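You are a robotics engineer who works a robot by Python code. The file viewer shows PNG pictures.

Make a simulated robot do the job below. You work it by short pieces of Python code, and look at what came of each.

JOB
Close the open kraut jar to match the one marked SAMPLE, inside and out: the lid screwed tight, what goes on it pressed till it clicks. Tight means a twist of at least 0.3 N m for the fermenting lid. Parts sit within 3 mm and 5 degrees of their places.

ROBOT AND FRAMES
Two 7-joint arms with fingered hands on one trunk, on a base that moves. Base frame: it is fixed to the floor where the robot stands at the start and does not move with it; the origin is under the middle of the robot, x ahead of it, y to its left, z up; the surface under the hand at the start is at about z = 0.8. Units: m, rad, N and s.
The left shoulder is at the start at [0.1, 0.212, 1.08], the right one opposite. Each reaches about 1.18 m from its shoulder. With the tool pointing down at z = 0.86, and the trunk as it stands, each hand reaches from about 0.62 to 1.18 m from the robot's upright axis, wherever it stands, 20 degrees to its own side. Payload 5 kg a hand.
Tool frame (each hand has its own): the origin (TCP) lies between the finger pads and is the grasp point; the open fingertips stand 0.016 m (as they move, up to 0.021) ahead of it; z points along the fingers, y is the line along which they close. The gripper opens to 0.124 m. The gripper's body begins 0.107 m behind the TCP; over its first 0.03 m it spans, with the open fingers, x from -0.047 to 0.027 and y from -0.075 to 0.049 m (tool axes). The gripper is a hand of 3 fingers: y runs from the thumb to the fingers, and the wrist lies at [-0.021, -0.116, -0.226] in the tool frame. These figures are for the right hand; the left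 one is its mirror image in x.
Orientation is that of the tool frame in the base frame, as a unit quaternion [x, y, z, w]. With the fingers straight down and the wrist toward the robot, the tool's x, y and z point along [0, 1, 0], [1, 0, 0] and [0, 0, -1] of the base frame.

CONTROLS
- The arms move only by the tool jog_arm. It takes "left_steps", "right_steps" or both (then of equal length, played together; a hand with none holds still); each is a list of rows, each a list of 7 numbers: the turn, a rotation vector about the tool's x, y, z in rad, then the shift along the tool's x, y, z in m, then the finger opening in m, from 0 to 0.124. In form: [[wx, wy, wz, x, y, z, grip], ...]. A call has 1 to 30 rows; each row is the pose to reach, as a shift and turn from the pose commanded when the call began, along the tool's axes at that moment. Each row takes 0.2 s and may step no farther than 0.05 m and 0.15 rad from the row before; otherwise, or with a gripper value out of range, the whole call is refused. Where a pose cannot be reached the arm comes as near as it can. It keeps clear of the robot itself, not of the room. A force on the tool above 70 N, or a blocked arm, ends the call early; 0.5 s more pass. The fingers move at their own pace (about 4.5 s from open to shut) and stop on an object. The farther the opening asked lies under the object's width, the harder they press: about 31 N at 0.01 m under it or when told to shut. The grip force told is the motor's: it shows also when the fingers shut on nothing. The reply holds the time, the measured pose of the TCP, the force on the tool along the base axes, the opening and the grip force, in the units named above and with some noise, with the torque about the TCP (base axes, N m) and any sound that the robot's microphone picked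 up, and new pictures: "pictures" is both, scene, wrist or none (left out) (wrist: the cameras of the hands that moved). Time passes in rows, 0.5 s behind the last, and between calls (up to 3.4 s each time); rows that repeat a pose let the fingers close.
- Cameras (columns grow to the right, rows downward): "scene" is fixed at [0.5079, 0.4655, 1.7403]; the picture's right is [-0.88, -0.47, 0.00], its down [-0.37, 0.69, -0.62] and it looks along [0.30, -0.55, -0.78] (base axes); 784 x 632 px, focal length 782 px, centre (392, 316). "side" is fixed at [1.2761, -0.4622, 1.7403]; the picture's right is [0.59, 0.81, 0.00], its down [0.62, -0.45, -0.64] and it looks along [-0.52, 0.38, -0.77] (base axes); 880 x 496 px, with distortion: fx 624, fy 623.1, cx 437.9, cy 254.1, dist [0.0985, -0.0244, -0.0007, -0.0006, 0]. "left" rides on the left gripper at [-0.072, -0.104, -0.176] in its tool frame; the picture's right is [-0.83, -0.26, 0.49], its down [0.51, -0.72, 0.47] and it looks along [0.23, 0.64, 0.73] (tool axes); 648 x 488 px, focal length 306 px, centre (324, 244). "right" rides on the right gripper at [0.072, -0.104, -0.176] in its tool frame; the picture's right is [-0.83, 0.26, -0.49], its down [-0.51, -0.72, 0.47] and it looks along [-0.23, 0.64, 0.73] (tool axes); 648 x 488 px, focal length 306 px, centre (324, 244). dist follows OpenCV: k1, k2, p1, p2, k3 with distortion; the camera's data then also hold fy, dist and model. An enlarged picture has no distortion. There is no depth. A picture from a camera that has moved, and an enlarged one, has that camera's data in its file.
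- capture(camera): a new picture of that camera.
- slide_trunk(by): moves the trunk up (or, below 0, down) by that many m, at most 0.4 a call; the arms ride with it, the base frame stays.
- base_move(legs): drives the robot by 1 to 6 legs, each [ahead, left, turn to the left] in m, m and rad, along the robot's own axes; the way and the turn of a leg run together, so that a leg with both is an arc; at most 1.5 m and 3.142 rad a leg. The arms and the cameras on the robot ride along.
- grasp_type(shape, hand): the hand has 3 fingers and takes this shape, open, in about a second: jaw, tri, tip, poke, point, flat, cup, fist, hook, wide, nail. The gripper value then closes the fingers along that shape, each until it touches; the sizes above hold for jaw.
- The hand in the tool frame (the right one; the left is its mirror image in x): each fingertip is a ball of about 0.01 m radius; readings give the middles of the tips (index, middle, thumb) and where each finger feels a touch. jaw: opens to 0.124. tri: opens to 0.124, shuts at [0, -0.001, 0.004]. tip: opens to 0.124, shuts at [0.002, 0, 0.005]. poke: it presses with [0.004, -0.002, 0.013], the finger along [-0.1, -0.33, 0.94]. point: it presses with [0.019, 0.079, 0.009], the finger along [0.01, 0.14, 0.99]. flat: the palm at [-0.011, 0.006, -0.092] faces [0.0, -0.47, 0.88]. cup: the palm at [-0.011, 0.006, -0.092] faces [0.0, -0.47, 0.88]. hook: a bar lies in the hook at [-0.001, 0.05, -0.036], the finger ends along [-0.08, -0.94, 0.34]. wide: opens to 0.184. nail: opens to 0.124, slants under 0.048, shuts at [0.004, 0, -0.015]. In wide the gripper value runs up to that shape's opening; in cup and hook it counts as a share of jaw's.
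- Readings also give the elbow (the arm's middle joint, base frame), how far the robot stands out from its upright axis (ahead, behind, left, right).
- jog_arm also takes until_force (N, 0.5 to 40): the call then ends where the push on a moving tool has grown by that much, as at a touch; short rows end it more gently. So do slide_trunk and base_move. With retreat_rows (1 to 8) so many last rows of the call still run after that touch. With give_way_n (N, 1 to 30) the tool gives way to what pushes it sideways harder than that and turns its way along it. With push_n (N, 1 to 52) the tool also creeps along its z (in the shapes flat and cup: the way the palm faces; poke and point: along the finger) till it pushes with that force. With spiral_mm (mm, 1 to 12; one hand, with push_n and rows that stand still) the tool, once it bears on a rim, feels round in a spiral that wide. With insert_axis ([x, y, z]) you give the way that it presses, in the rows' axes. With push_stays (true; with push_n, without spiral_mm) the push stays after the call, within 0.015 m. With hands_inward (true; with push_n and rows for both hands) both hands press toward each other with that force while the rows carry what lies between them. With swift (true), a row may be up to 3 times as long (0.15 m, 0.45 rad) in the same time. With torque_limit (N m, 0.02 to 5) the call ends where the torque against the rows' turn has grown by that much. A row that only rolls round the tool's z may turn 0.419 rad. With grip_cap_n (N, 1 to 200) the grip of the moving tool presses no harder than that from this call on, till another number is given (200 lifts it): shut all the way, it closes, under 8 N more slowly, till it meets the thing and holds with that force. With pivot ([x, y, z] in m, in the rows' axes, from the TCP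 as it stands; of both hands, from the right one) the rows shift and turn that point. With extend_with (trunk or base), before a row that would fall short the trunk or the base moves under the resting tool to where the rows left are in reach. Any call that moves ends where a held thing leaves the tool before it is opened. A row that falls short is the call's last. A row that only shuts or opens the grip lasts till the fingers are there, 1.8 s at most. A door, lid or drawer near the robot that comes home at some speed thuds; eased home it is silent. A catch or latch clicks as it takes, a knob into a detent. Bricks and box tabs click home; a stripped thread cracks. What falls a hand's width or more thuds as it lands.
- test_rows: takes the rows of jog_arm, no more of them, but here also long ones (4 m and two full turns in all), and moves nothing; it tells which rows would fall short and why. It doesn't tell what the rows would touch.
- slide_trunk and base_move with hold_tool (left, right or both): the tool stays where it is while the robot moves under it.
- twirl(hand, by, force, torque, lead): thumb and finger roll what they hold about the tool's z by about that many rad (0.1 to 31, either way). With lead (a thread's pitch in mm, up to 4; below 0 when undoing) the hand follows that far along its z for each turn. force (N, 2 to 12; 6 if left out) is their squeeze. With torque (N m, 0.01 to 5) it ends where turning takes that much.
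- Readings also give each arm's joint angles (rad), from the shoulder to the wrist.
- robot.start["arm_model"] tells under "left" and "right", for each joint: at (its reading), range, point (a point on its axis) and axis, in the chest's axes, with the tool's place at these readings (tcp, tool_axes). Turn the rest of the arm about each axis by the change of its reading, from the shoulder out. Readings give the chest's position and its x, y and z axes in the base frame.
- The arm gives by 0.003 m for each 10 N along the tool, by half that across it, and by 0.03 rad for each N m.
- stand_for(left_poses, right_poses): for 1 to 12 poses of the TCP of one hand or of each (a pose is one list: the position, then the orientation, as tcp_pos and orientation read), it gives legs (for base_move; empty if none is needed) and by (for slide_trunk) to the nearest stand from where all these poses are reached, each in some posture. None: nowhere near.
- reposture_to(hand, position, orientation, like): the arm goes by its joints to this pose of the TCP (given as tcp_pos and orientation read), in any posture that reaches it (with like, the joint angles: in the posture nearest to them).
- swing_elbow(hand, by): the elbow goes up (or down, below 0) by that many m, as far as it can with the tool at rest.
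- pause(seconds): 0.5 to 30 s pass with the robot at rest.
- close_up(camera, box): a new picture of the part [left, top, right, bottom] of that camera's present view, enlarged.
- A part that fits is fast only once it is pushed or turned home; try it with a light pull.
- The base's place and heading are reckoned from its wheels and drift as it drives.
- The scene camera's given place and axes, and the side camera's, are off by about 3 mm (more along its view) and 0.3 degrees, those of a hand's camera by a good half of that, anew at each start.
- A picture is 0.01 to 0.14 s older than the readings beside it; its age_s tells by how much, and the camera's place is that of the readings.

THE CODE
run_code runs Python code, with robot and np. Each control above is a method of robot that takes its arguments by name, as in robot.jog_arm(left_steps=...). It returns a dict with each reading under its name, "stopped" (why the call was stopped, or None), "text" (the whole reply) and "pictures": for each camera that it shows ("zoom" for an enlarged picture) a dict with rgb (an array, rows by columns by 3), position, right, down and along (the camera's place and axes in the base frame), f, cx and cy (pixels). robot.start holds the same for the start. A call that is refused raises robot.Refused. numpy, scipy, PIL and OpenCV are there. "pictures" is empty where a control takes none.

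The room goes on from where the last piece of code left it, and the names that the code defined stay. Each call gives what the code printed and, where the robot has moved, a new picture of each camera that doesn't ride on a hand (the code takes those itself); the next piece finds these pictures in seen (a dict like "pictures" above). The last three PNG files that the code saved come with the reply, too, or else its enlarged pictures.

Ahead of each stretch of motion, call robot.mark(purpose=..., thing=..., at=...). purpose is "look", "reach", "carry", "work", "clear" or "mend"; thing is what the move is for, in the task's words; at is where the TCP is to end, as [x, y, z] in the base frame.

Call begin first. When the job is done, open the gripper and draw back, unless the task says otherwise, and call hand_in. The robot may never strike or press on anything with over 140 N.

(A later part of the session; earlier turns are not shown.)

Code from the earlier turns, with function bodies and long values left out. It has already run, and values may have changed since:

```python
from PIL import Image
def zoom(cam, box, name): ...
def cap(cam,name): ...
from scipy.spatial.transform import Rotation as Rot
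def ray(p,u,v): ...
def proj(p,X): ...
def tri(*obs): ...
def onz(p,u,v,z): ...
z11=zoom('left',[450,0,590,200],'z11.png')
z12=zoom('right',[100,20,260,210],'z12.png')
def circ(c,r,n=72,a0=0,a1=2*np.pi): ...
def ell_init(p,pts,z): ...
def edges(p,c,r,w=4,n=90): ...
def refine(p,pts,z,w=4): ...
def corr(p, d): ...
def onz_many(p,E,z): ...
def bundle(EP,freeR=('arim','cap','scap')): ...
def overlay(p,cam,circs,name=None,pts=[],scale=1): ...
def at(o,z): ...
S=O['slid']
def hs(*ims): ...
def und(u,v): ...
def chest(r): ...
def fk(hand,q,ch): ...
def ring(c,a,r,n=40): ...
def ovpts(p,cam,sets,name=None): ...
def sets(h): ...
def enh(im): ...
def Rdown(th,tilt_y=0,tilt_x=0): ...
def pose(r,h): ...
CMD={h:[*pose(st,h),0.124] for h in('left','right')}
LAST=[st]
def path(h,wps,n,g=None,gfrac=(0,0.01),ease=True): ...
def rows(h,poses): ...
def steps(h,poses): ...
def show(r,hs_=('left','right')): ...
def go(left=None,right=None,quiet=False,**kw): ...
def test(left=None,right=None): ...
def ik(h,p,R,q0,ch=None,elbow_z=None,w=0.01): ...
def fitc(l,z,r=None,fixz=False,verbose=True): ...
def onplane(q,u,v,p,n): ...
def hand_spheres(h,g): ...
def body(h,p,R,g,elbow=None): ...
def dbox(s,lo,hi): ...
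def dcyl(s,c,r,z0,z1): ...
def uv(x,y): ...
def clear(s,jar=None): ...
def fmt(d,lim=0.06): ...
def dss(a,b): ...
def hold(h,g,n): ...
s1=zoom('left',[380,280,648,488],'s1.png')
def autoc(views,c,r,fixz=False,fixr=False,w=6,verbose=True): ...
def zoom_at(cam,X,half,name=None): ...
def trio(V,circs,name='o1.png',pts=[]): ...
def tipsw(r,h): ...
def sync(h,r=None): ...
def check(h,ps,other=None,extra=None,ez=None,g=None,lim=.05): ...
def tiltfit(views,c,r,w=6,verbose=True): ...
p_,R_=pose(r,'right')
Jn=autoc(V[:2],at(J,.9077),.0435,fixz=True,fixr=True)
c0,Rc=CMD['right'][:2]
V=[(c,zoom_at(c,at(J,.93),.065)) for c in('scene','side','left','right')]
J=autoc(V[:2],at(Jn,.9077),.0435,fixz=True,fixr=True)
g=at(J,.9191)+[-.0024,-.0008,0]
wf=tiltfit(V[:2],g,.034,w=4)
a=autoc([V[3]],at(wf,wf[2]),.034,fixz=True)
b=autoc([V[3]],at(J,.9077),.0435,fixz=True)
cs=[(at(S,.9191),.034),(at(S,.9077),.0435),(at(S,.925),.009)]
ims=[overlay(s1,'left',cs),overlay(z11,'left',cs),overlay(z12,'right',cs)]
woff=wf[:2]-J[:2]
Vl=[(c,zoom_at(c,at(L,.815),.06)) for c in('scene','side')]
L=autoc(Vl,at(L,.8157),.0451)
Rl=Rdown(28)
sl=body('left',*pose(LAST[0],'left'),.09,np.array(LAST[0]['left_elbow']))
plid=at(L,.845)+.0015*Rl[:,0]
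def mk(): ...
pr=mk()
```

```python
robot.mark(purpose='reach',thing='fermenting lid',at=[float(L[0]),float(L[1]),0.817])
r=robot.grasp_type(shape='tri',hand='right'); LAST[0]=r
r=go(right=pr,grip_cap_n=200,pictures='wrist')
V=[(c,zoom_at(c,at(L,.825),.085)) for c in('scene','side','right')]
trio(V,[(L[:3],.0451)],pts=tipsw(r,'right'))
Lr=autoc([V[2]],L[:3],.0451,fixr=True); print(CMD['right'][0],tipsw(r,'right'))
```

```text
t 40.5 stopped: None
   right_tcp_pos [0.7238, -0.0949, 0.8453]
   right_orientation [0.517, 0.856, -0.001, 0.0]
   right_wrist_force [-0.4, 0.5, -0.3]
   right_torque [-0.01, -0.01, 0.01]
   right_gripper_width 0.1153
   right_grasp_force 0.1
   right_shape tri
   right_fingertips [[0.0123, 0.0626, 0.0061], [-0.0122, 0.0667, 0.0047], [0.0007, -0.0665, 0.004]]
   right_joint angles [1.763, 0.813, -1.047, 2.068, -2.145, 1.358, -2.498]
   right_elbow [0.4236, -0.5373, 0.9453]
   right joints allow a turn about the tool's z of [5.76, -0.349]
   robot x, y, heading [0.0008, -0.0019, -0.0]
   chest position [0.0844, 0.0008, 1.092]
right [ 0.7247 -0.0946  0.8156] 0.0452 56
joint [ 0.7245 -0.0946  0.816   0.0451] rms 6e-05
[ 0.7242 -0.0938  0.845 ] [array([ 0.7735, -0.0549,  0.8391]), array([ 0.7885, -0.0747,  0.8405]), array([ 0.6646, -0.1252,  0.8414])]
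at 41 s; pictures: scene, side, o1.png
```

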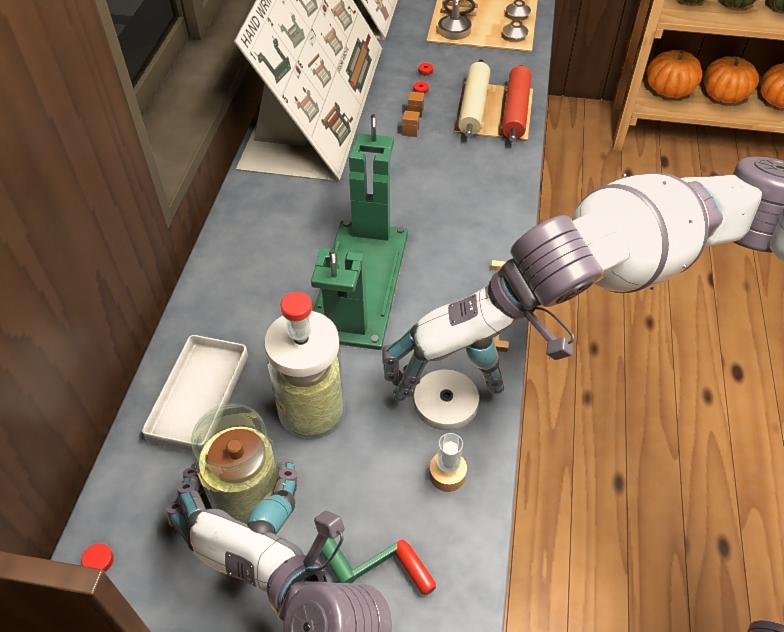

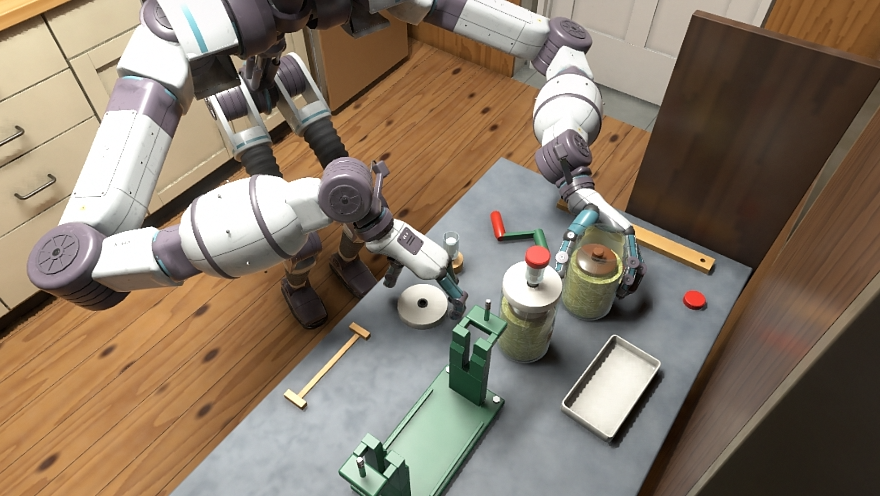

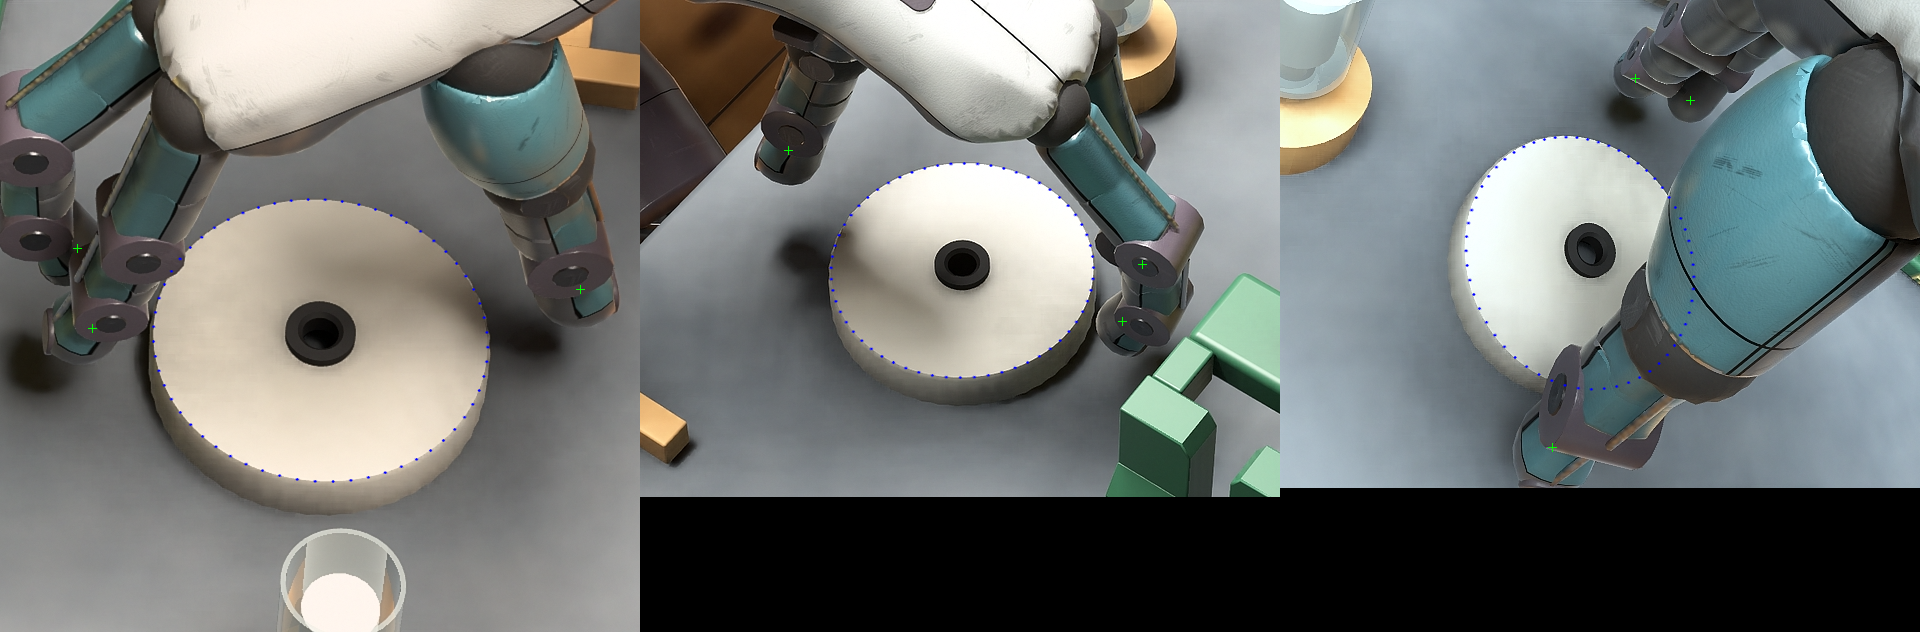

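```python
p_,R_=pose(LAST[0],'right'); c0=CMD['right'][0].copy(); Rl=CMD['right'][1]
d=np.array([.7254,-.0944,.8165])-p_
pr=[(c0+d*[1,1,f],Rl,g) for f,g in[(.17,.112),(.34,.11),(.51,.108),(.68,.106),(.82,.104),(.92,.104),(1,.104)]]
r=go(right=pr,until_force=4)
if r['stopped']: CMD['right'][0]=CMD['right'][0]
c1=CMD['right'][0]+([0,0,.0007] if r['stopped'] else 0)
if r['right_tcp_pos'][2]<.8195:
    r=go(right=[(c1,CMD['right'][1],.080)]*2,grip_cap_n=20,pictures='wrist')
V=[(c,zoom_at(c,at(L,.82),.07)) for c in('scene','side','right')]
trio(V,[(L[:3],.0451)],pts=tipsw(r,'right'))
lf=tiltfit(V[:2],L[:3],.0451,w=8)
```

```text
t 42.4 stopped: None
   right_tcp_pos [0.7258, -0.0949, 0.817]
   right_orientation [0.517, 0.856, 0.0, 0.0]
   right_wrist_force [-0.4, -0.1, -0.7]
   right_torque [-0.04, -0.03, 0.01]
   right_gripper_width 0.1028
   right_grasp_force 0.0
   right_shape tri
   right_fingertips [[0.0114, 0.0623, 0.0054], [-0.012, 0.061, 0.0042], [-0.0006, -0.0632, 0.0037]]
   right_joint angles [1.724, 0.815, -1.066, 2.059, -2.185, 1.319, -2.499]
   right_elbow [0.4212, -0.5396, 0.9327]
   right joints allow a turn about the tool's z of [5.585, -0.349]
   robot x, y, heading [0.0008, -0.0019, -0.0]
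   chest position [0.0844, 0.0008, 1.092]
t 44.2 stopped: None
   right_tcp_pos [0.7258, -0.0948, 0.8171]
   right_orientation [0.517, 0.856, 0.0, 0.0]
   right_wrist_force [0.0, 0.5, 0.8]
   right_mean force [0.11, -0.1, 0.11]
   right_torque [-0.02, 0.0, 0.01]
   right_gripper_width 0.0827
   right_grasp_force 10.7
   right_shape tri
   right_fingertips [[0.0133, 0.0519, 0.0051], [-0.0116, 0.0506, 0.0051], [-0.0005, -0.0529, 0.0029]]
   right_touch [[0.0116, 0.0445, 0.0052], [-0.0099, 0.0446, 0.0046], [0.0012, -0.0454, 0.0024]]
   right_joint angles [1.724, 0.815, -1.066, 2.061, -2.185, 1.319, -2.499]
   right_elbow [0.4212, -0.5396, 0.9327]
   right joints allow a turn about the tool's z of [5.585, -0.349]
   robot x, y, heading [0.0008, -0.0019, -0.0]
   chest position [0.0845, 0.0008, 1.092]
scene [ 0.7271 -0.0941  0.8156] 0.045 67
side [ 0.7268 -0.094   0.8156] 0.0451 46
centre [ 0.727  -0.0939  0.8159] lean deg [-0.  -0.5] rms 9e-05
at 44 s; pictures: scene, side, o1.png
```

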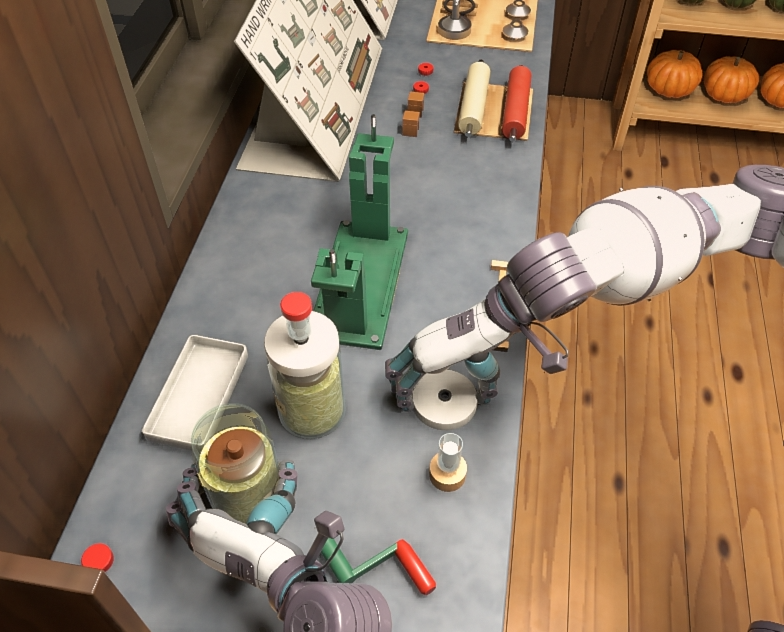

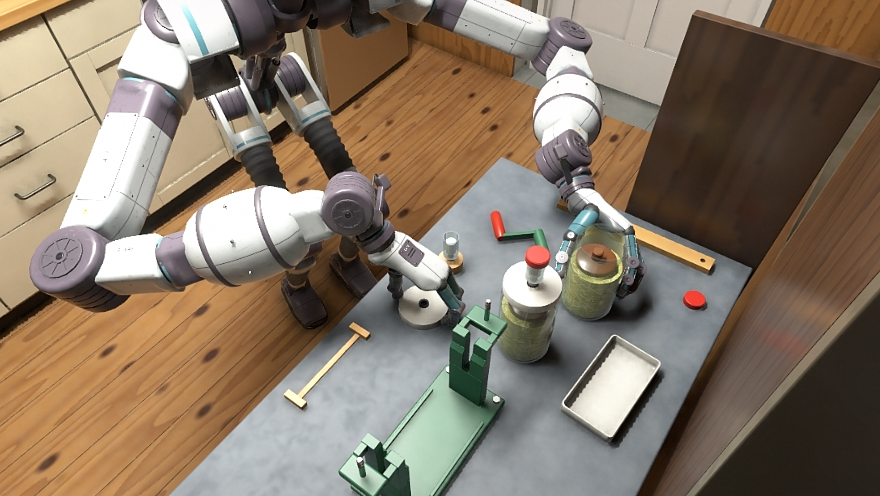

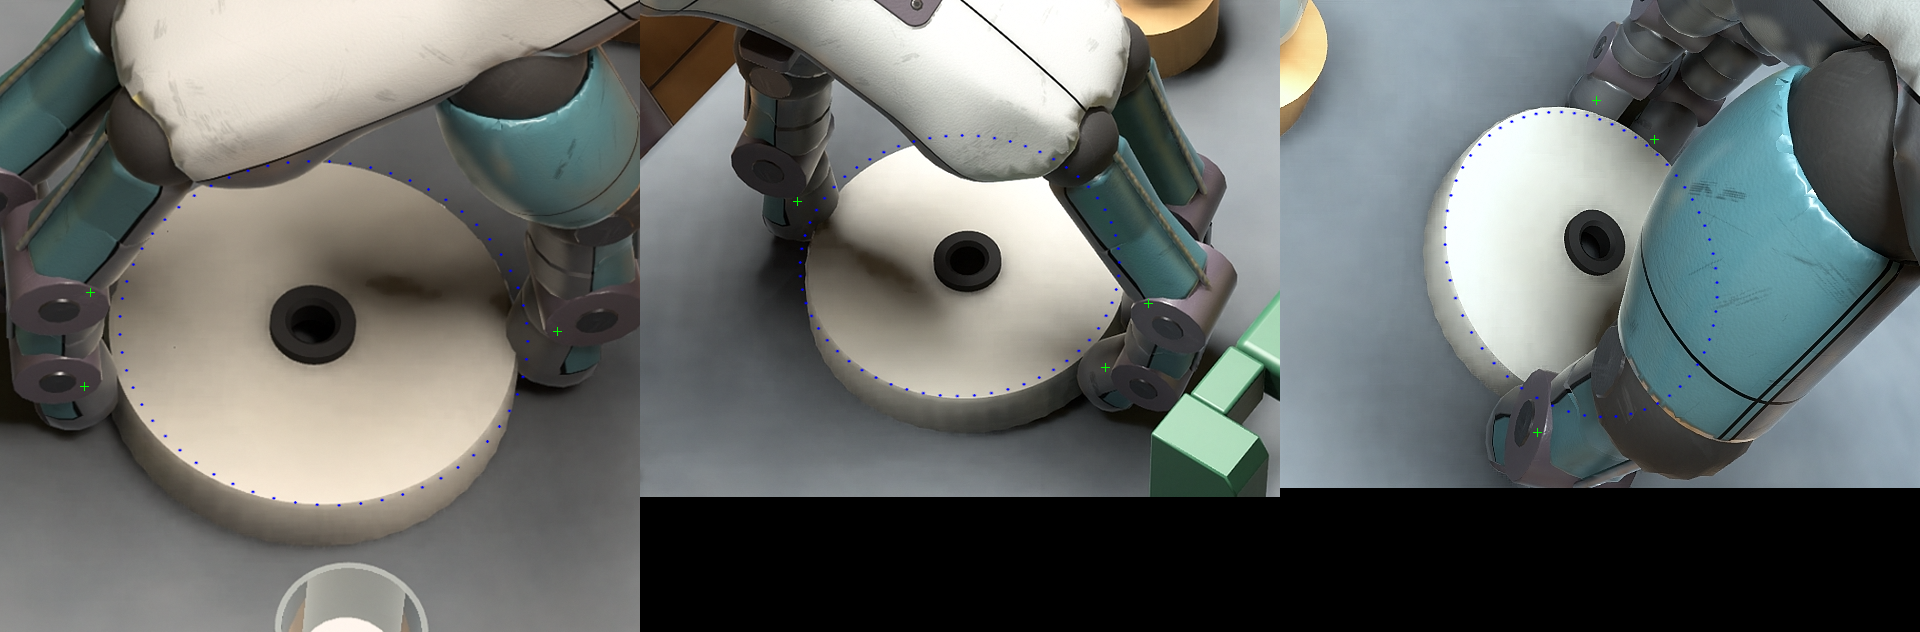

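```python
p_,R_=pose(LAST[0],'right'); lt=R_.T@(lf[:3]-p_); print('lid top centre in tool',lt)
Rc=Rdown(40); ph=at(J,.9885)-at(Rc@lt,0)
pr=path('right',[(p_+[-.002,.004,.06],Rl),(np.array([.722,.005,.985]),Rdown(32)),(np.array([.795,.115,1.015]),Rdown(37)),(np.array([.872,.155,1.007]),Rc),(ph,Rc)],22)
print(steps('right',pr)); ex=[(.036*np.cos(a),.036*np.sin(a),.009,.0105) for a in np.arange(0,6.28,.5)]
check('right',pr[1:],sl,ex,g=.092); 
tw=[(at(J,.972),Rdown(t),.08) for t in (40,20,0,-20,-40,-50,-60,-65)]
test(right=pr+tw); check('right',pr[-1:]+tw,sl,g=.105,ez=1.05,lim=.08)
```

```text
lid top centre in tool [0.0002 0.0014 0.0012]
(np.float64(0.0354), 0.021)
right {'table': 0.015, 'sample': 0.036, 'jar': 0.001, 'post': 0.047, 'airlock': 0.039} q [ 2.1   0.19 -1.09  1.31 -2.02  1.37 -2.82] elbow [ 0.5755 -0.2697  1.0454] err 0.0
every row is in reach
right fingertips at the last pose, as now bent (base frame): [[0.92, 0.116, 0.967], [0.897, 0.107, 0.967], [0.864, 0.206, 0.969]]
right {'sample': 0.024, 'jar': 0.004, 'other': 0.032} q [ 2.35 -0.15 -1.53  0.88 -2.06  2.01 -1.13] elbow [ 0.5638 -0.1056  1.1475] err 0.0001
at 44 s; pictures: scene, side
```

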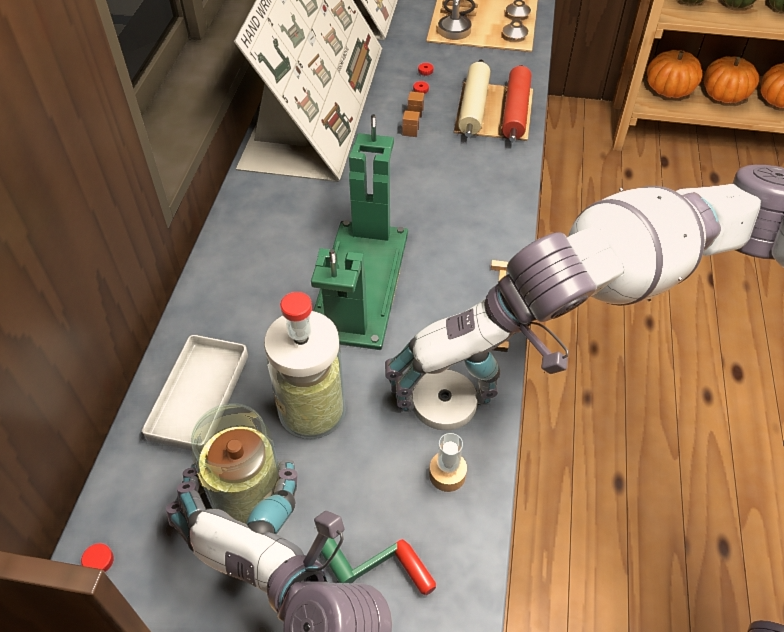

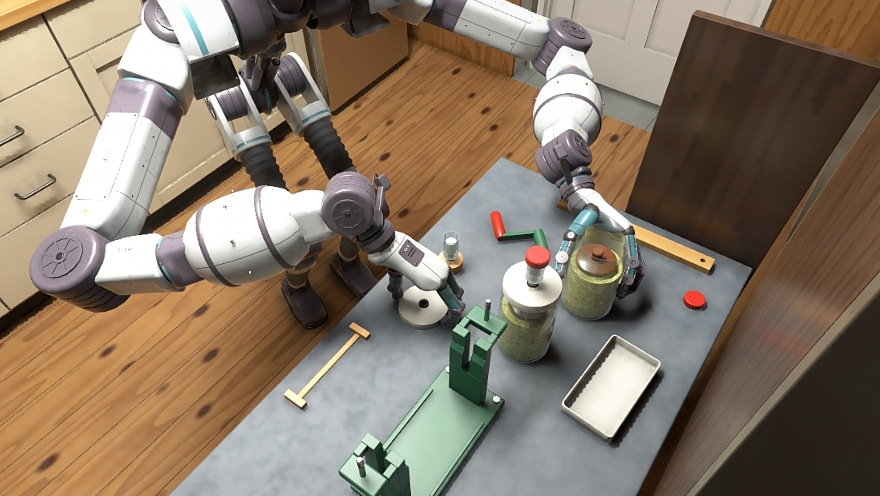

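```python
robot.mark(purpose='carry',thing='fermenting lid',at=[float(ph[0]),float(ph[1]),0.973])
r=go(right=pr[:2],quiet=True)
p_,R_=pose(r,'right'); V=[(c,zoom_at(c,p_,.07)) for c in('scene','side')]
lf=tiltfit(V,p_+R_@lt,.0451,w=8); lt2=R_.T@(lf[:3]-p_); print(lt2,r['right_grasp_force'],r.get('right_touch'))
if not r['stopped'] and np.linalg.norm(lt2-lt)<.0025 and np.degrees(np.linalg.norm(lf[3:]))<3:
    r=go(right=pr[2:],pictures='wrist'); show(r,['left'])
    p_,R_=pose(r,'right')
    V=[(c,zoom_at(c,at(J,.955),.085)) for c in('scene','side','left','right')]
    lf=tiltfit(V[:2],p_+R_@lt,.0451,w=8); J=autoc(V[:2],at(J,.9077),.0435,fixz=True,fixr=True)
    cs=[(lf[:3],.0451),(at(J,.9635),.0415),(at(J,.9077),.0435)]
    trio(V[:2],cs,'o1.png'); trio(V[2:],cs,'o2.png')
```

```text
scene [ 0.7252 -0.0928  0.8338] 0.0448 61
side [ 0.7252 -0.093   0.8338] 0.0451 48
centre [ 0.7253 -0.0928  0.8339] lean deg [-0.1 -0.6] rms 0.00012
[0.001  0.0012 0.0011] 17.5 [[0.0106, 0.0457, 0.0049], [-0.0094, 0.0446, 0.0051], [0.0011, -0.0446, 0.0036]]
t 49.8 stopped: None
   right_tcp_pos [0.8841, 0.1571, 0.9887]
   right_orientation [0.426, 0.905, 0.0, -0.001]
   right_wrist_force [-0.8, 0.4, 0.1]
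   right_torque [0.0, 0.01, 0.01]
   right_gripper_width 0.0837
   right_grasp_force 11.1
   right_shape tri
   right_fingertips [[0.0121, 0.0525, 0.0046], [-0.0132, 0.0506, 0.0048], [0.0001, -0.0529, 0.0043]]
   right_touch [[0.0111, 0.0447, 0.0047], [-0.0098, 0.0453, 0.0051], [0.0004, -0.0444, 0.0047]]
   right_joint angles [2.135, 0.202, -1.145, 1.311, -1.979, 1.339, -2.793]
   right_elbow [0.5763, -0.2743, 1.0588]
   right joints allow a turn about the tool's z of [2.269, -0.175]
   robot x, y, heading [0.0008, -0.0019, -0.0]
   chest position [0.0845, 0.0002, 1.0914]
t 49.8 stopped: None
   left_tcp_pos [0.8867, 0.1566, 0.8648]
   left_orientation [0.4, 0.738, -0.26, 0.477]
   left_wrist_force [0.4, -0.7, -4.6]
   left_torque [0.07, -0.04, -0.04]
   left_gripper_width 0.0871
   left_grasp_force 25.6
   left_shape jaw
   left_fingertips [[-0.0081, 0.0506, 0.0048], [0.0154, 0.0534, 0.0054], [-0.0004, -0.0541, 0.0048]]
   left_touch [[-0.0078, 0.0455, 0.0041], [0.0155, 0.0463, 0.0042], [0.0001, -0.0482, 0.0004]]
   left_joint angles [1.504, 0.923, -0.967, 1.906, 0.363, -0.698, 2.192]
   left_elbow [0.3538, 0.5762, 0.892]
   robot x, y, heading [0.0008, -0.0019, -0.0]
   chest position [0.0845, 0.0002, 1.0914]
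scene [0.8861 0.1579 0.9875] 0.0448 63
side [0.8863 0.1575 0.9875] 0.0453 64
centre [0.8862 0.1577 0.9872] lean deg [ 0.4 -0.6] rms 0.00011
scene [0.8859 0.1582 0.9077] 0.0434 44
side [0.886  0.1584 0.9077] 0.0435 43
joint [0.886  0.1583 0.9077 0.0435] rms 0.00013
at 50 s; pictures: scene, side, o1.png, o2.png
```

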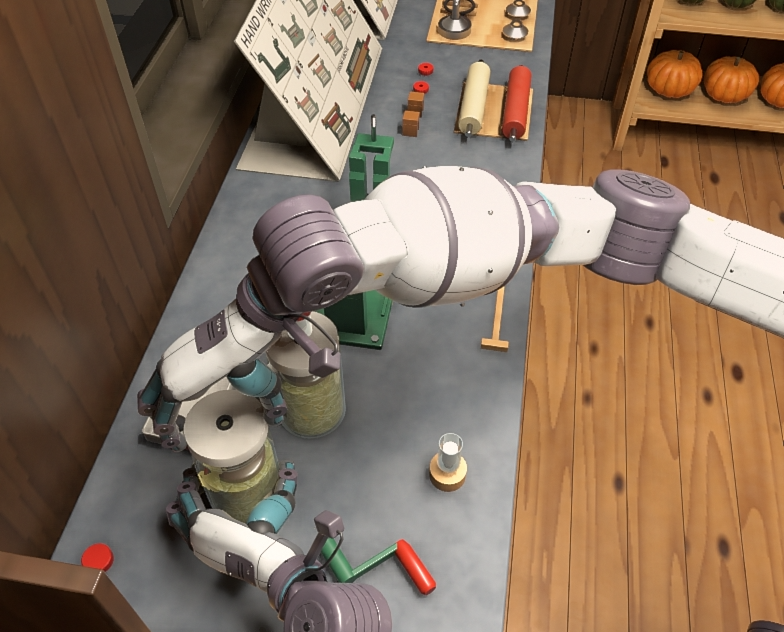

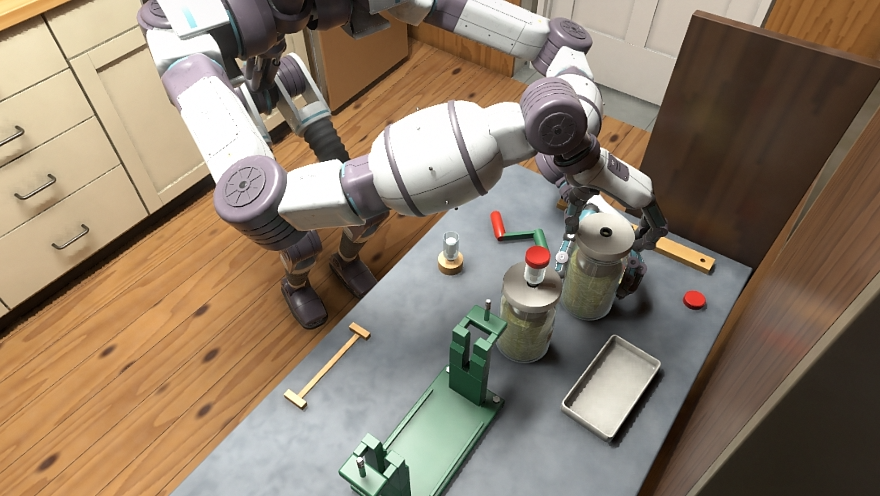

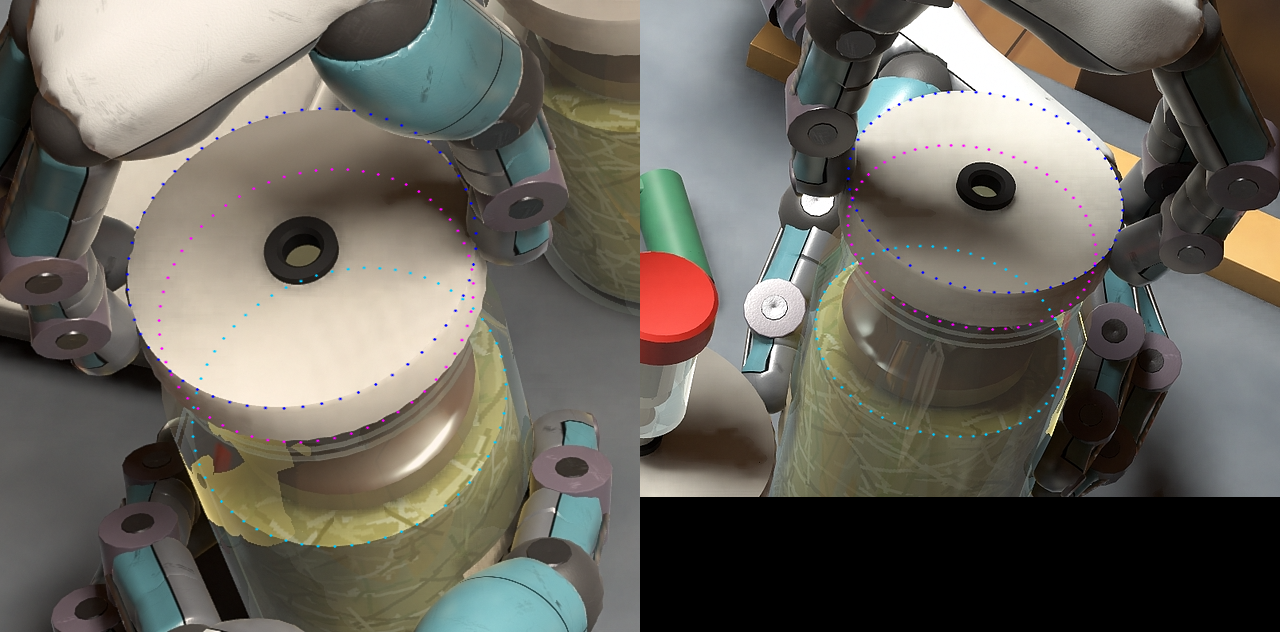

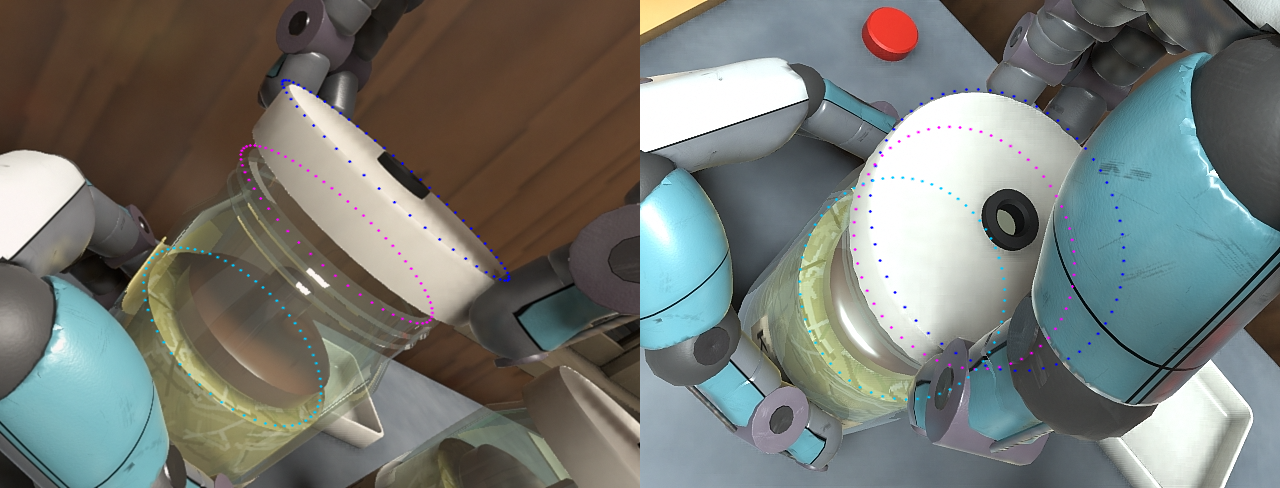

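```python
c0,Rc=CMD['right'][0].copy(),CMD['right'][1]
n=np.array([lf[3],lf[4],1.]); n/=np.linalg.norm(n); Rc=Rot.from_rotvec(np.cross(n,[0,0,1.])).as_matrix()@Rc
dxy=at(J[:2]-lf[:2],0)
pr=[(c0+dxy-[0,0,d],Rc,.080) for d in [.002,.005,.0075,.0095,.0115,.0135,.015,.0165,.018,.0195,.021]]
r=go(right=pr,until_force=4,pictures='wrist'); show(r,['left'])
def lidlook(r,zg=None):
    global J,lf,V
    p_,R_=pose(r,'right')
    V=[(c,zoom_at(c,at(J,.95),.08)) for c in('scene','side','left')]
    lf=tiltfit(V[:2],at(J,zg or p_[2]-.0015),.0451,w=8); J=autoc(V[:2],at(J,.9077),.0435,fixz=True,fixr=True)
    cs=[(at(J,.9676),.0451),(at(J,.952),.046),(at(J,.9077),.0435),(at(J[:2]+woff,.9196),.034)]
    trio(V,cs,'o1.png')
lidlook(r)
```

```text
t 52.2 stopped: stopped in row 10 (right hand): the force on the tool changed by as much as was asked; the commanded pose now lies on the row's line, as far along as the tool got
   right_tcp_pos [0.885, 0.1577, 0.9751]
   right_orientation [0.424, 0.906, -0.004, 0.003]
   right_wrist_force [-1.6, -0.2, 1.5]
   right_torque [0.01, 0.06, 0.03]
   right_gripper_width 0.0833
   right_grasp_force 11.1
   right_shape tri
   right_fingertips [[0.0121, 0.0525, 0.0046], [-0.0132, 0.0506, 0.0048], [0.0001, -0.0529, 0.0043]]
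   right_touch [[0.0115, 0.0449, 0.0049], [-0.01, 0.044, 0.0056], [0.0002, -0.0446, 0.0043]]
   right_joint angles [2.124, 0.204, -1.159, 1.318, -1.991, 1.328, -2.793]
   right_elbow [0.5726, -0.2766, 1.051]
   right joints allow a turn about the tool's z of [2.269, -0.175]
   robot x, y, heading [0.0008, -0.0019, -0.0]
   chest position [0.0844, 0.0002, 1.0914]
   stopped in row 10 (right hand) the force on the tool changed by as much as was asked; the commanded pose now lies on the row's line, as far along as the tool got
t 52.2 stopped: stopped in row 10 (right hand): the force on the tool changed by as much as was asked; the commanded pose now lies on the row's line, as far along as the tool got
   left_tcp_pos [0.8868, 0.1566, 0.8649]
   left_orientation [0.403, 0.737, -0.257, 0.479]
   left_wrist_force [-0.3, -2.8, -6.8]
   left_torque [0.12, -0.14, -0.02]
   left_gripper_width 0.0871
   left_grasp_force 25.6
   left_shape jaw
   left_fingertips [[-0.0068, 0.0509, 0.0061], [0.0154, 0.0534, 0.0054], [-0.0009, -0.0544, 0.0038]]
   left_touch [[-0.0063, 0.0447, 0.0045], [0.0152, 0.0457, 0.0043], [-0.0003, -0.0479, 0.0005]]
   left_joint angles [1.503, 0.925, -0.969, 1.906, 0.358, -0.695, 2.189]
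   left_elbow [0.3538, 0.5762, 0.892]
   robot x, y, heading [0.0008, -0.0019, -0.0]
   chest position [0.0844, 0.0002, 1.0914]
   stopped in row 10 (right hand) the force on the tool changed by as much as was asked; the commanded pose now lies on the row's line, as far along as the tool got
scene [0.8861 0.1582 0.9736] 0.0451 61
side [0.8859 0.1586 0.9736] 0.0451 71
centre [0.886  0.1583 0.9739] lean deg [ 0.1 -0. ] rms 9e-05
scene [0.8859 0.1583 0.9077] 0.0434 41
side [0.886  0.1583 0.9077] 0.0435 34
joint [0.886  0.1583 0.9077 0.0435] rms 0.00011
at 52 s; pictures: scene, side, o1.png
```

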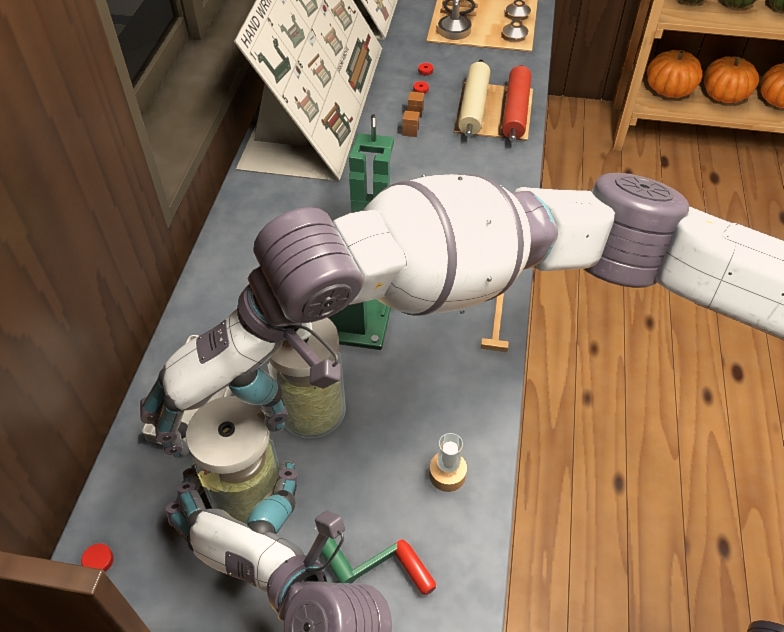

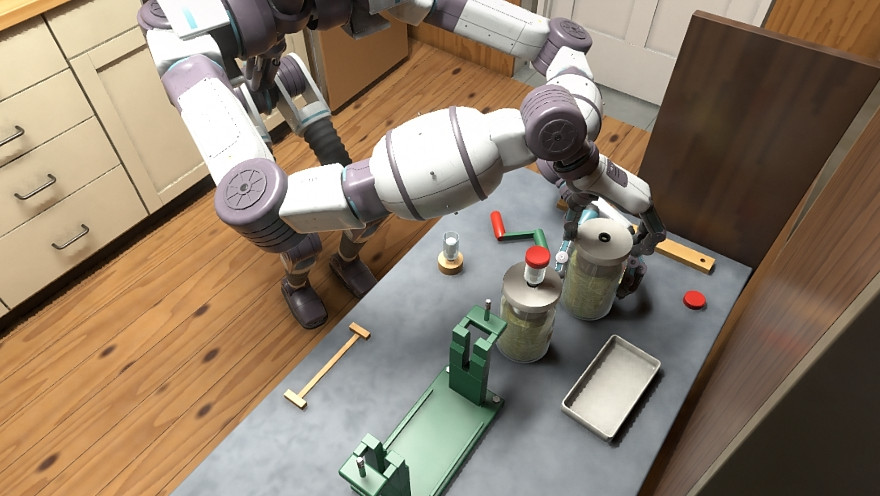

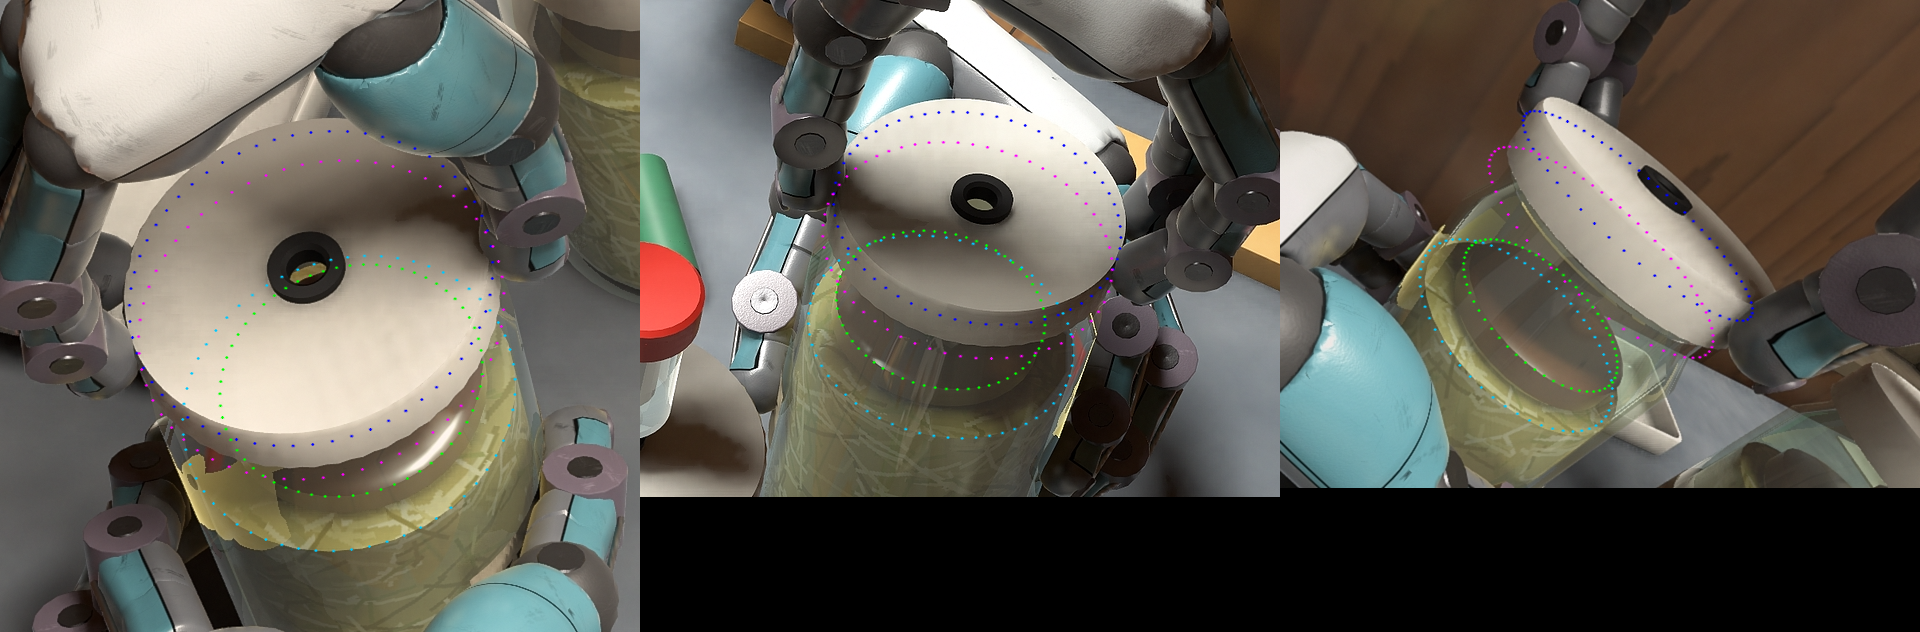

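```python
def Rz(a): return Rot.from_euler('z',a,degrees=True).as_matrix()
def arc(h,deg,dz,g,n,c=None,dz0=0,e=0.2):
    p0,Rs,_=CMD[h]; c=at(J if c is None else c,p0[2]); t=np.arange(1,n+1)/n; t=t-e*np.sin(2*np.pi*t)/(2*np.pi)
    return [(c+Rz(deg*x)@(p0-c)+[0,0,dz0+dz*x],Rz(deg*x)@Rs,g) for x in t]
def yaw(r,h='right'):
    R=pose(r,h)[1]; return round(float(np.degrees(np.arctan2(R[1,1],R[0,1]))),1)
pr=arc('right',-100,-.0016,.076,15,dz0=-.0008)
pl=[(CMD['left'][0]-[0,0,.002*min(1,(i+1)/3)],CMD['left'][1],.079) for i in range(15)]
print(steps('right',pr))
robot.mark(purpose='work',thing='fermenting lid',at=pr[-1][0].tolist())
r=go(left=pl,right=pr,torque_limit=0.6); print(yaw(r)); lidlook(r)
```

```text
(np.float64(0.0009), 0.139)
t 55.7 stopped: None
   left_tcp_pos [0.8863, 0.1566, 0.8648]
   left_orientation [0.402, 0.737, -0.259, 0.477]
   left_wrist_force [2.0, -0.2, -2.3]
   left_torque [-0.02, 0.01, -0.13]
   left_gripper_width 0.0868
   left_grasp_force 23.1
   left_shape jaw
   left_fingertips [[-0.0083, 0.0519, 0.0049], [0.0154, 0.0534, 0.0054], [-0.0002, -0.0556, 0.0036]]
   left_touch [[-0.0069, 0.0444, 0.004], [0.0158, 0.0459, 0.0042], [0.0002, -0.0466, 0.0007]]
   left_joint angles [1.501, 0.923, -0.969, 1.904, 0.361, -0.693, 2.189]
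   left_elbow [0.3538, 0.5762, 0.892]
   right_tcp_pos [0.8864, 0.1574, 0.9739]
   right_orientation [0.967, 0.256, -0.004, 0.001]
   right_wrist_force [-4.4, -1.7, 3.9]
   right_torque [0.06, 0.0, 0.11]
   right_gripper_width 0.0833
   right_grasp_force 20.0
   right_shape tri
   right_fingertips [[0.0116, 0.0512, 0.0046], [-0.0134, 0.0499, 0.0052], [-0.0007, -0.0531, 0.0044]]
   right_touch [[0.0106, 0.0432, 0.0051], [-0.0114, 0.0438, 0.0047], [-0.0001, -0.0461, 0.0045]]
   right_joint angles [2.405, -0.127, -1.628, 0.923, -1.948, 1.93, -1.164]
   right_elbow [0.5596, -0.115, 1.1658]
   left joints allow a turn about the tool's z of [6.283, -1.92]
   right joints allow a turn about the tool's z of [0.524, -1.92]
   robot x, y, heading [0.0008, -0.0019, -0.0]
   chest position [0.0841, 0.0006, 1.0911]
-60.3
scene [0.8856 0.1589 0.9724] 0.0444 18
side [0.8857 0.1586 0.9724] 0.0454 39
centre [0.8857 0.1587 0.9723] lean deg [ 0.6 -0.8] rms 0.00032
scene [0.8858 0.1586 0.9077] 0.0434 35
side [0.8855 0.1589 0.9077] 0.0439 38
joint [0.8858 0.1586 0.9077 0.0435] rms 0.00022
at 56 s; pictures: scene, side, o1.png
```

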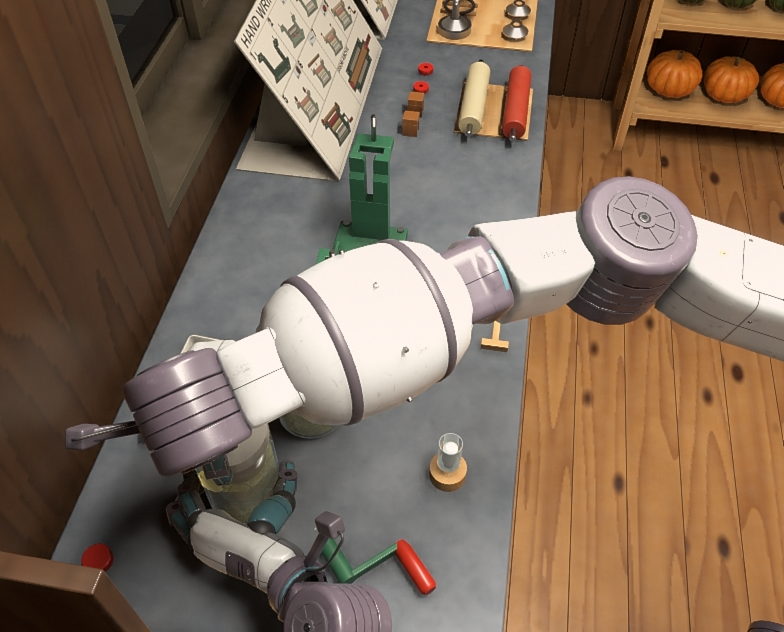

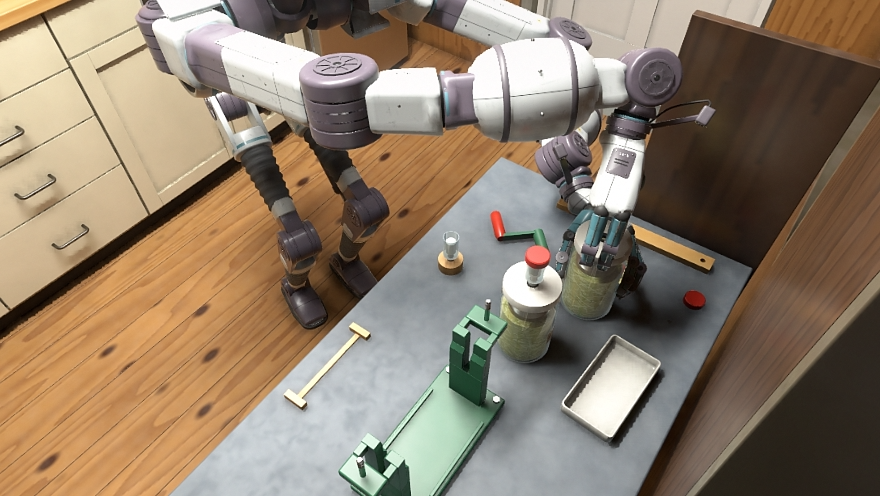

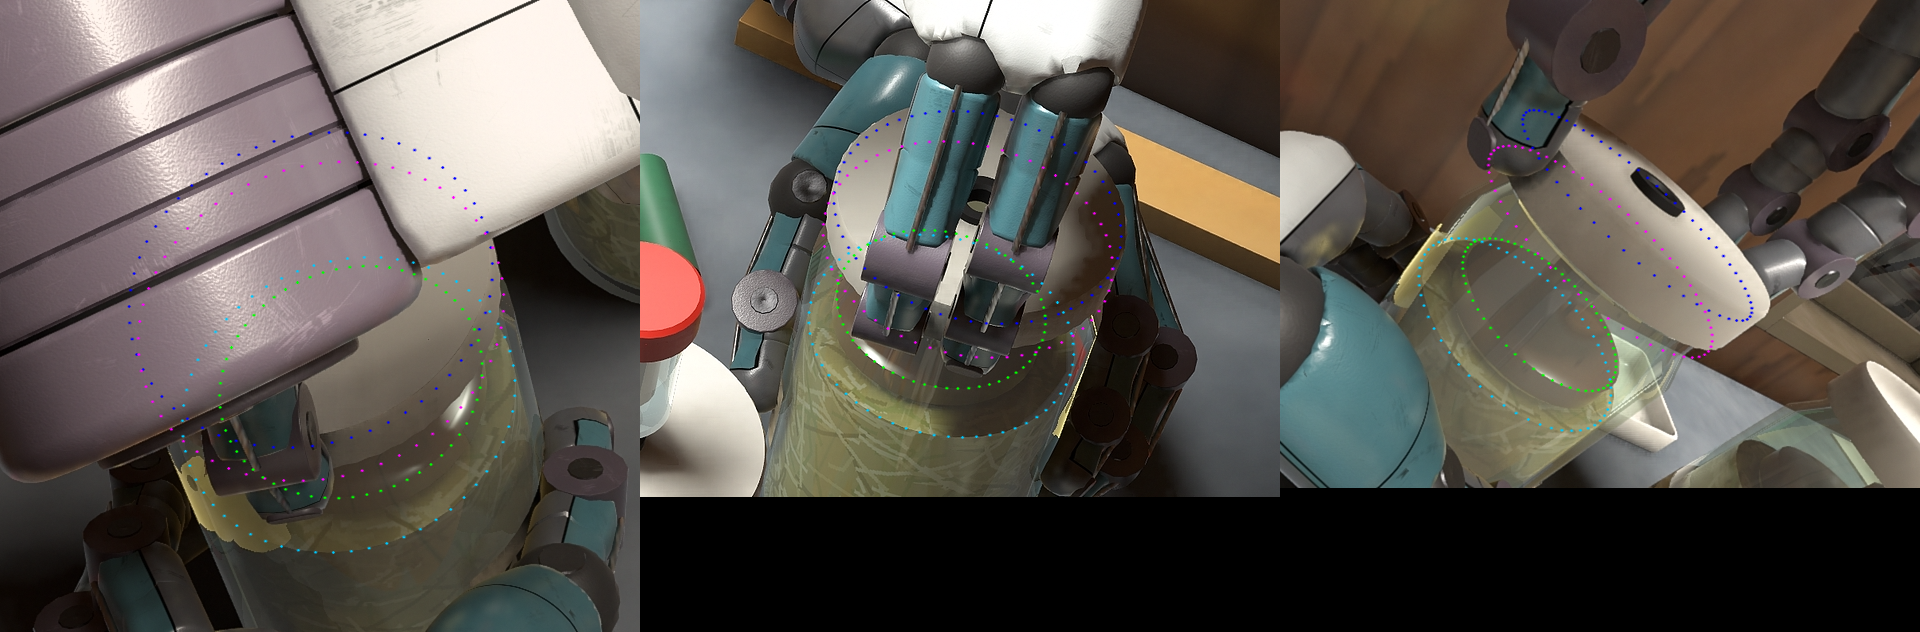

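```python
def regrip(zt,th=43,dxy=(0,0)):
    c0,Rs,_=CMD['right']; th0=np.degrees(np.arctan2(Rs[1,1],Rs[0,1]))
    pt=at(J,zt)-.001*Rdown(th)[:,1]+at(dxy,0)
    n=9; t=np.arange(1,n+1)/n; t=t-.5*np.sin(2*np.pi*t)/(2*np.pi)
    return [(c0,Rs,.100),(pt,Rdown(th0+3),.100)]+[(pt,Rdown(th0+3+(th-th0-3)*x),.100) for x in t]+[(pt,Rdown(th),.075)]
pr=regrip(.9695)
test(right=pr+[(pr[-1][0],Rdown(t),.075) for t in(0,-40,-60,-70,-75)])
robot.mark(purpose='work',thing='fermenting lid',at=pr[-1][0].tolist())
r=go(right=pr); print(yaw(r)); show(r,['left']); lidlook(r,.9725)
```

```text
every row is in reach
right fingertips at the last pose, as now bent (base frame): [[0.91, 0.112, 0.964], [0.886, 0.106, 0.964], [0.871, 0.209, 0.965]]
t 61.6 stopped: None
   right_tcp_pos [0.8835, 0.1574, 0.9676]
   right_orientation [0.398, 0.917, -0.001, 0.002]
   right_wrist_force [-2.3, 0.0, -0.2]
   right_torque [-0.04, 0.03, 0.04]
   right_gripper_width 0.0831
   right_grasp_force 20.0
   right_shape tri
   right_fingertips [[0.0114, 0.0527, 0.0052], [-0.0122, 0.0514, 0.0047], [-0.0007, -0.0535, 0.0027]]
   right_touch [[0.0108, 0.045, 0.0051], [-0.0109, 0.0437, 0.0042], [0.0005, -0.0452, 0.0035]]
   right_joint angles [2.304, 0.26, -1.47, 1.311, -1.721, 1.103, -2.801]
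   right_elbow [0.5689, -0.297, 1.1273]
   right joints allow a turn about the tool's z of [2.269, 0.0]
   robot x, y, heading [0.0008, -0.0019, -0.0]
   chest position [0.0845, 0.0007, 1.0911]
43.1
t 61.6 stopped: None
   left_tcp_pos [0.8863, 0.1564, 0.8645]
   left_orientation [0.402, 0.738, -0.259, 0.477]
   left_wrist_force [-0.1, -0.6, -1.6]
   left_torque [-0.05, 0.02, -0.07]
   left_gripper_width 0.0857
   left_grasp_force 21.3
   left_shape jaw
   left_fingertips [[-0.0083, 0.0519, 0.0049], [0.0168, 0.0535, 0.0047], [-0.0002, -0.0556, 0.0036]]
   left_touch [[-0.0077, 0.0452, 0.0043], [0.0162, 0.0456, 0.0039], [0.0002, -0.0465, 0.0007]]
   left_joint angles [1.501, 0.923, -0.967, 1.904, 0.361, -0.693, 2.19]
   left_elbow [0.3538, 0.5762, 0.892]
   robot x, y, heading [0.0008, -0.0019, -0.0]
   chest position [0.0845, 0.0007, 1.0911]
scene [0.8857 0.1585 0.9725] 0.0451 58
side [0.8858 0.1586 0.9725] 0.0451 71
centre [0.8858 0.1586 0.9725] lean deg [0. 0.] rms 7e-05
scene [0.8856 0.1585 0.9077] 0.0434 40
side [0.8857 0.1586 0.9077] 0.0435 47
joint [0.8857 0.1586 0.9077 0.0435] rms 0.00013
at 62 s; pictures: scene, side, o1.png
```

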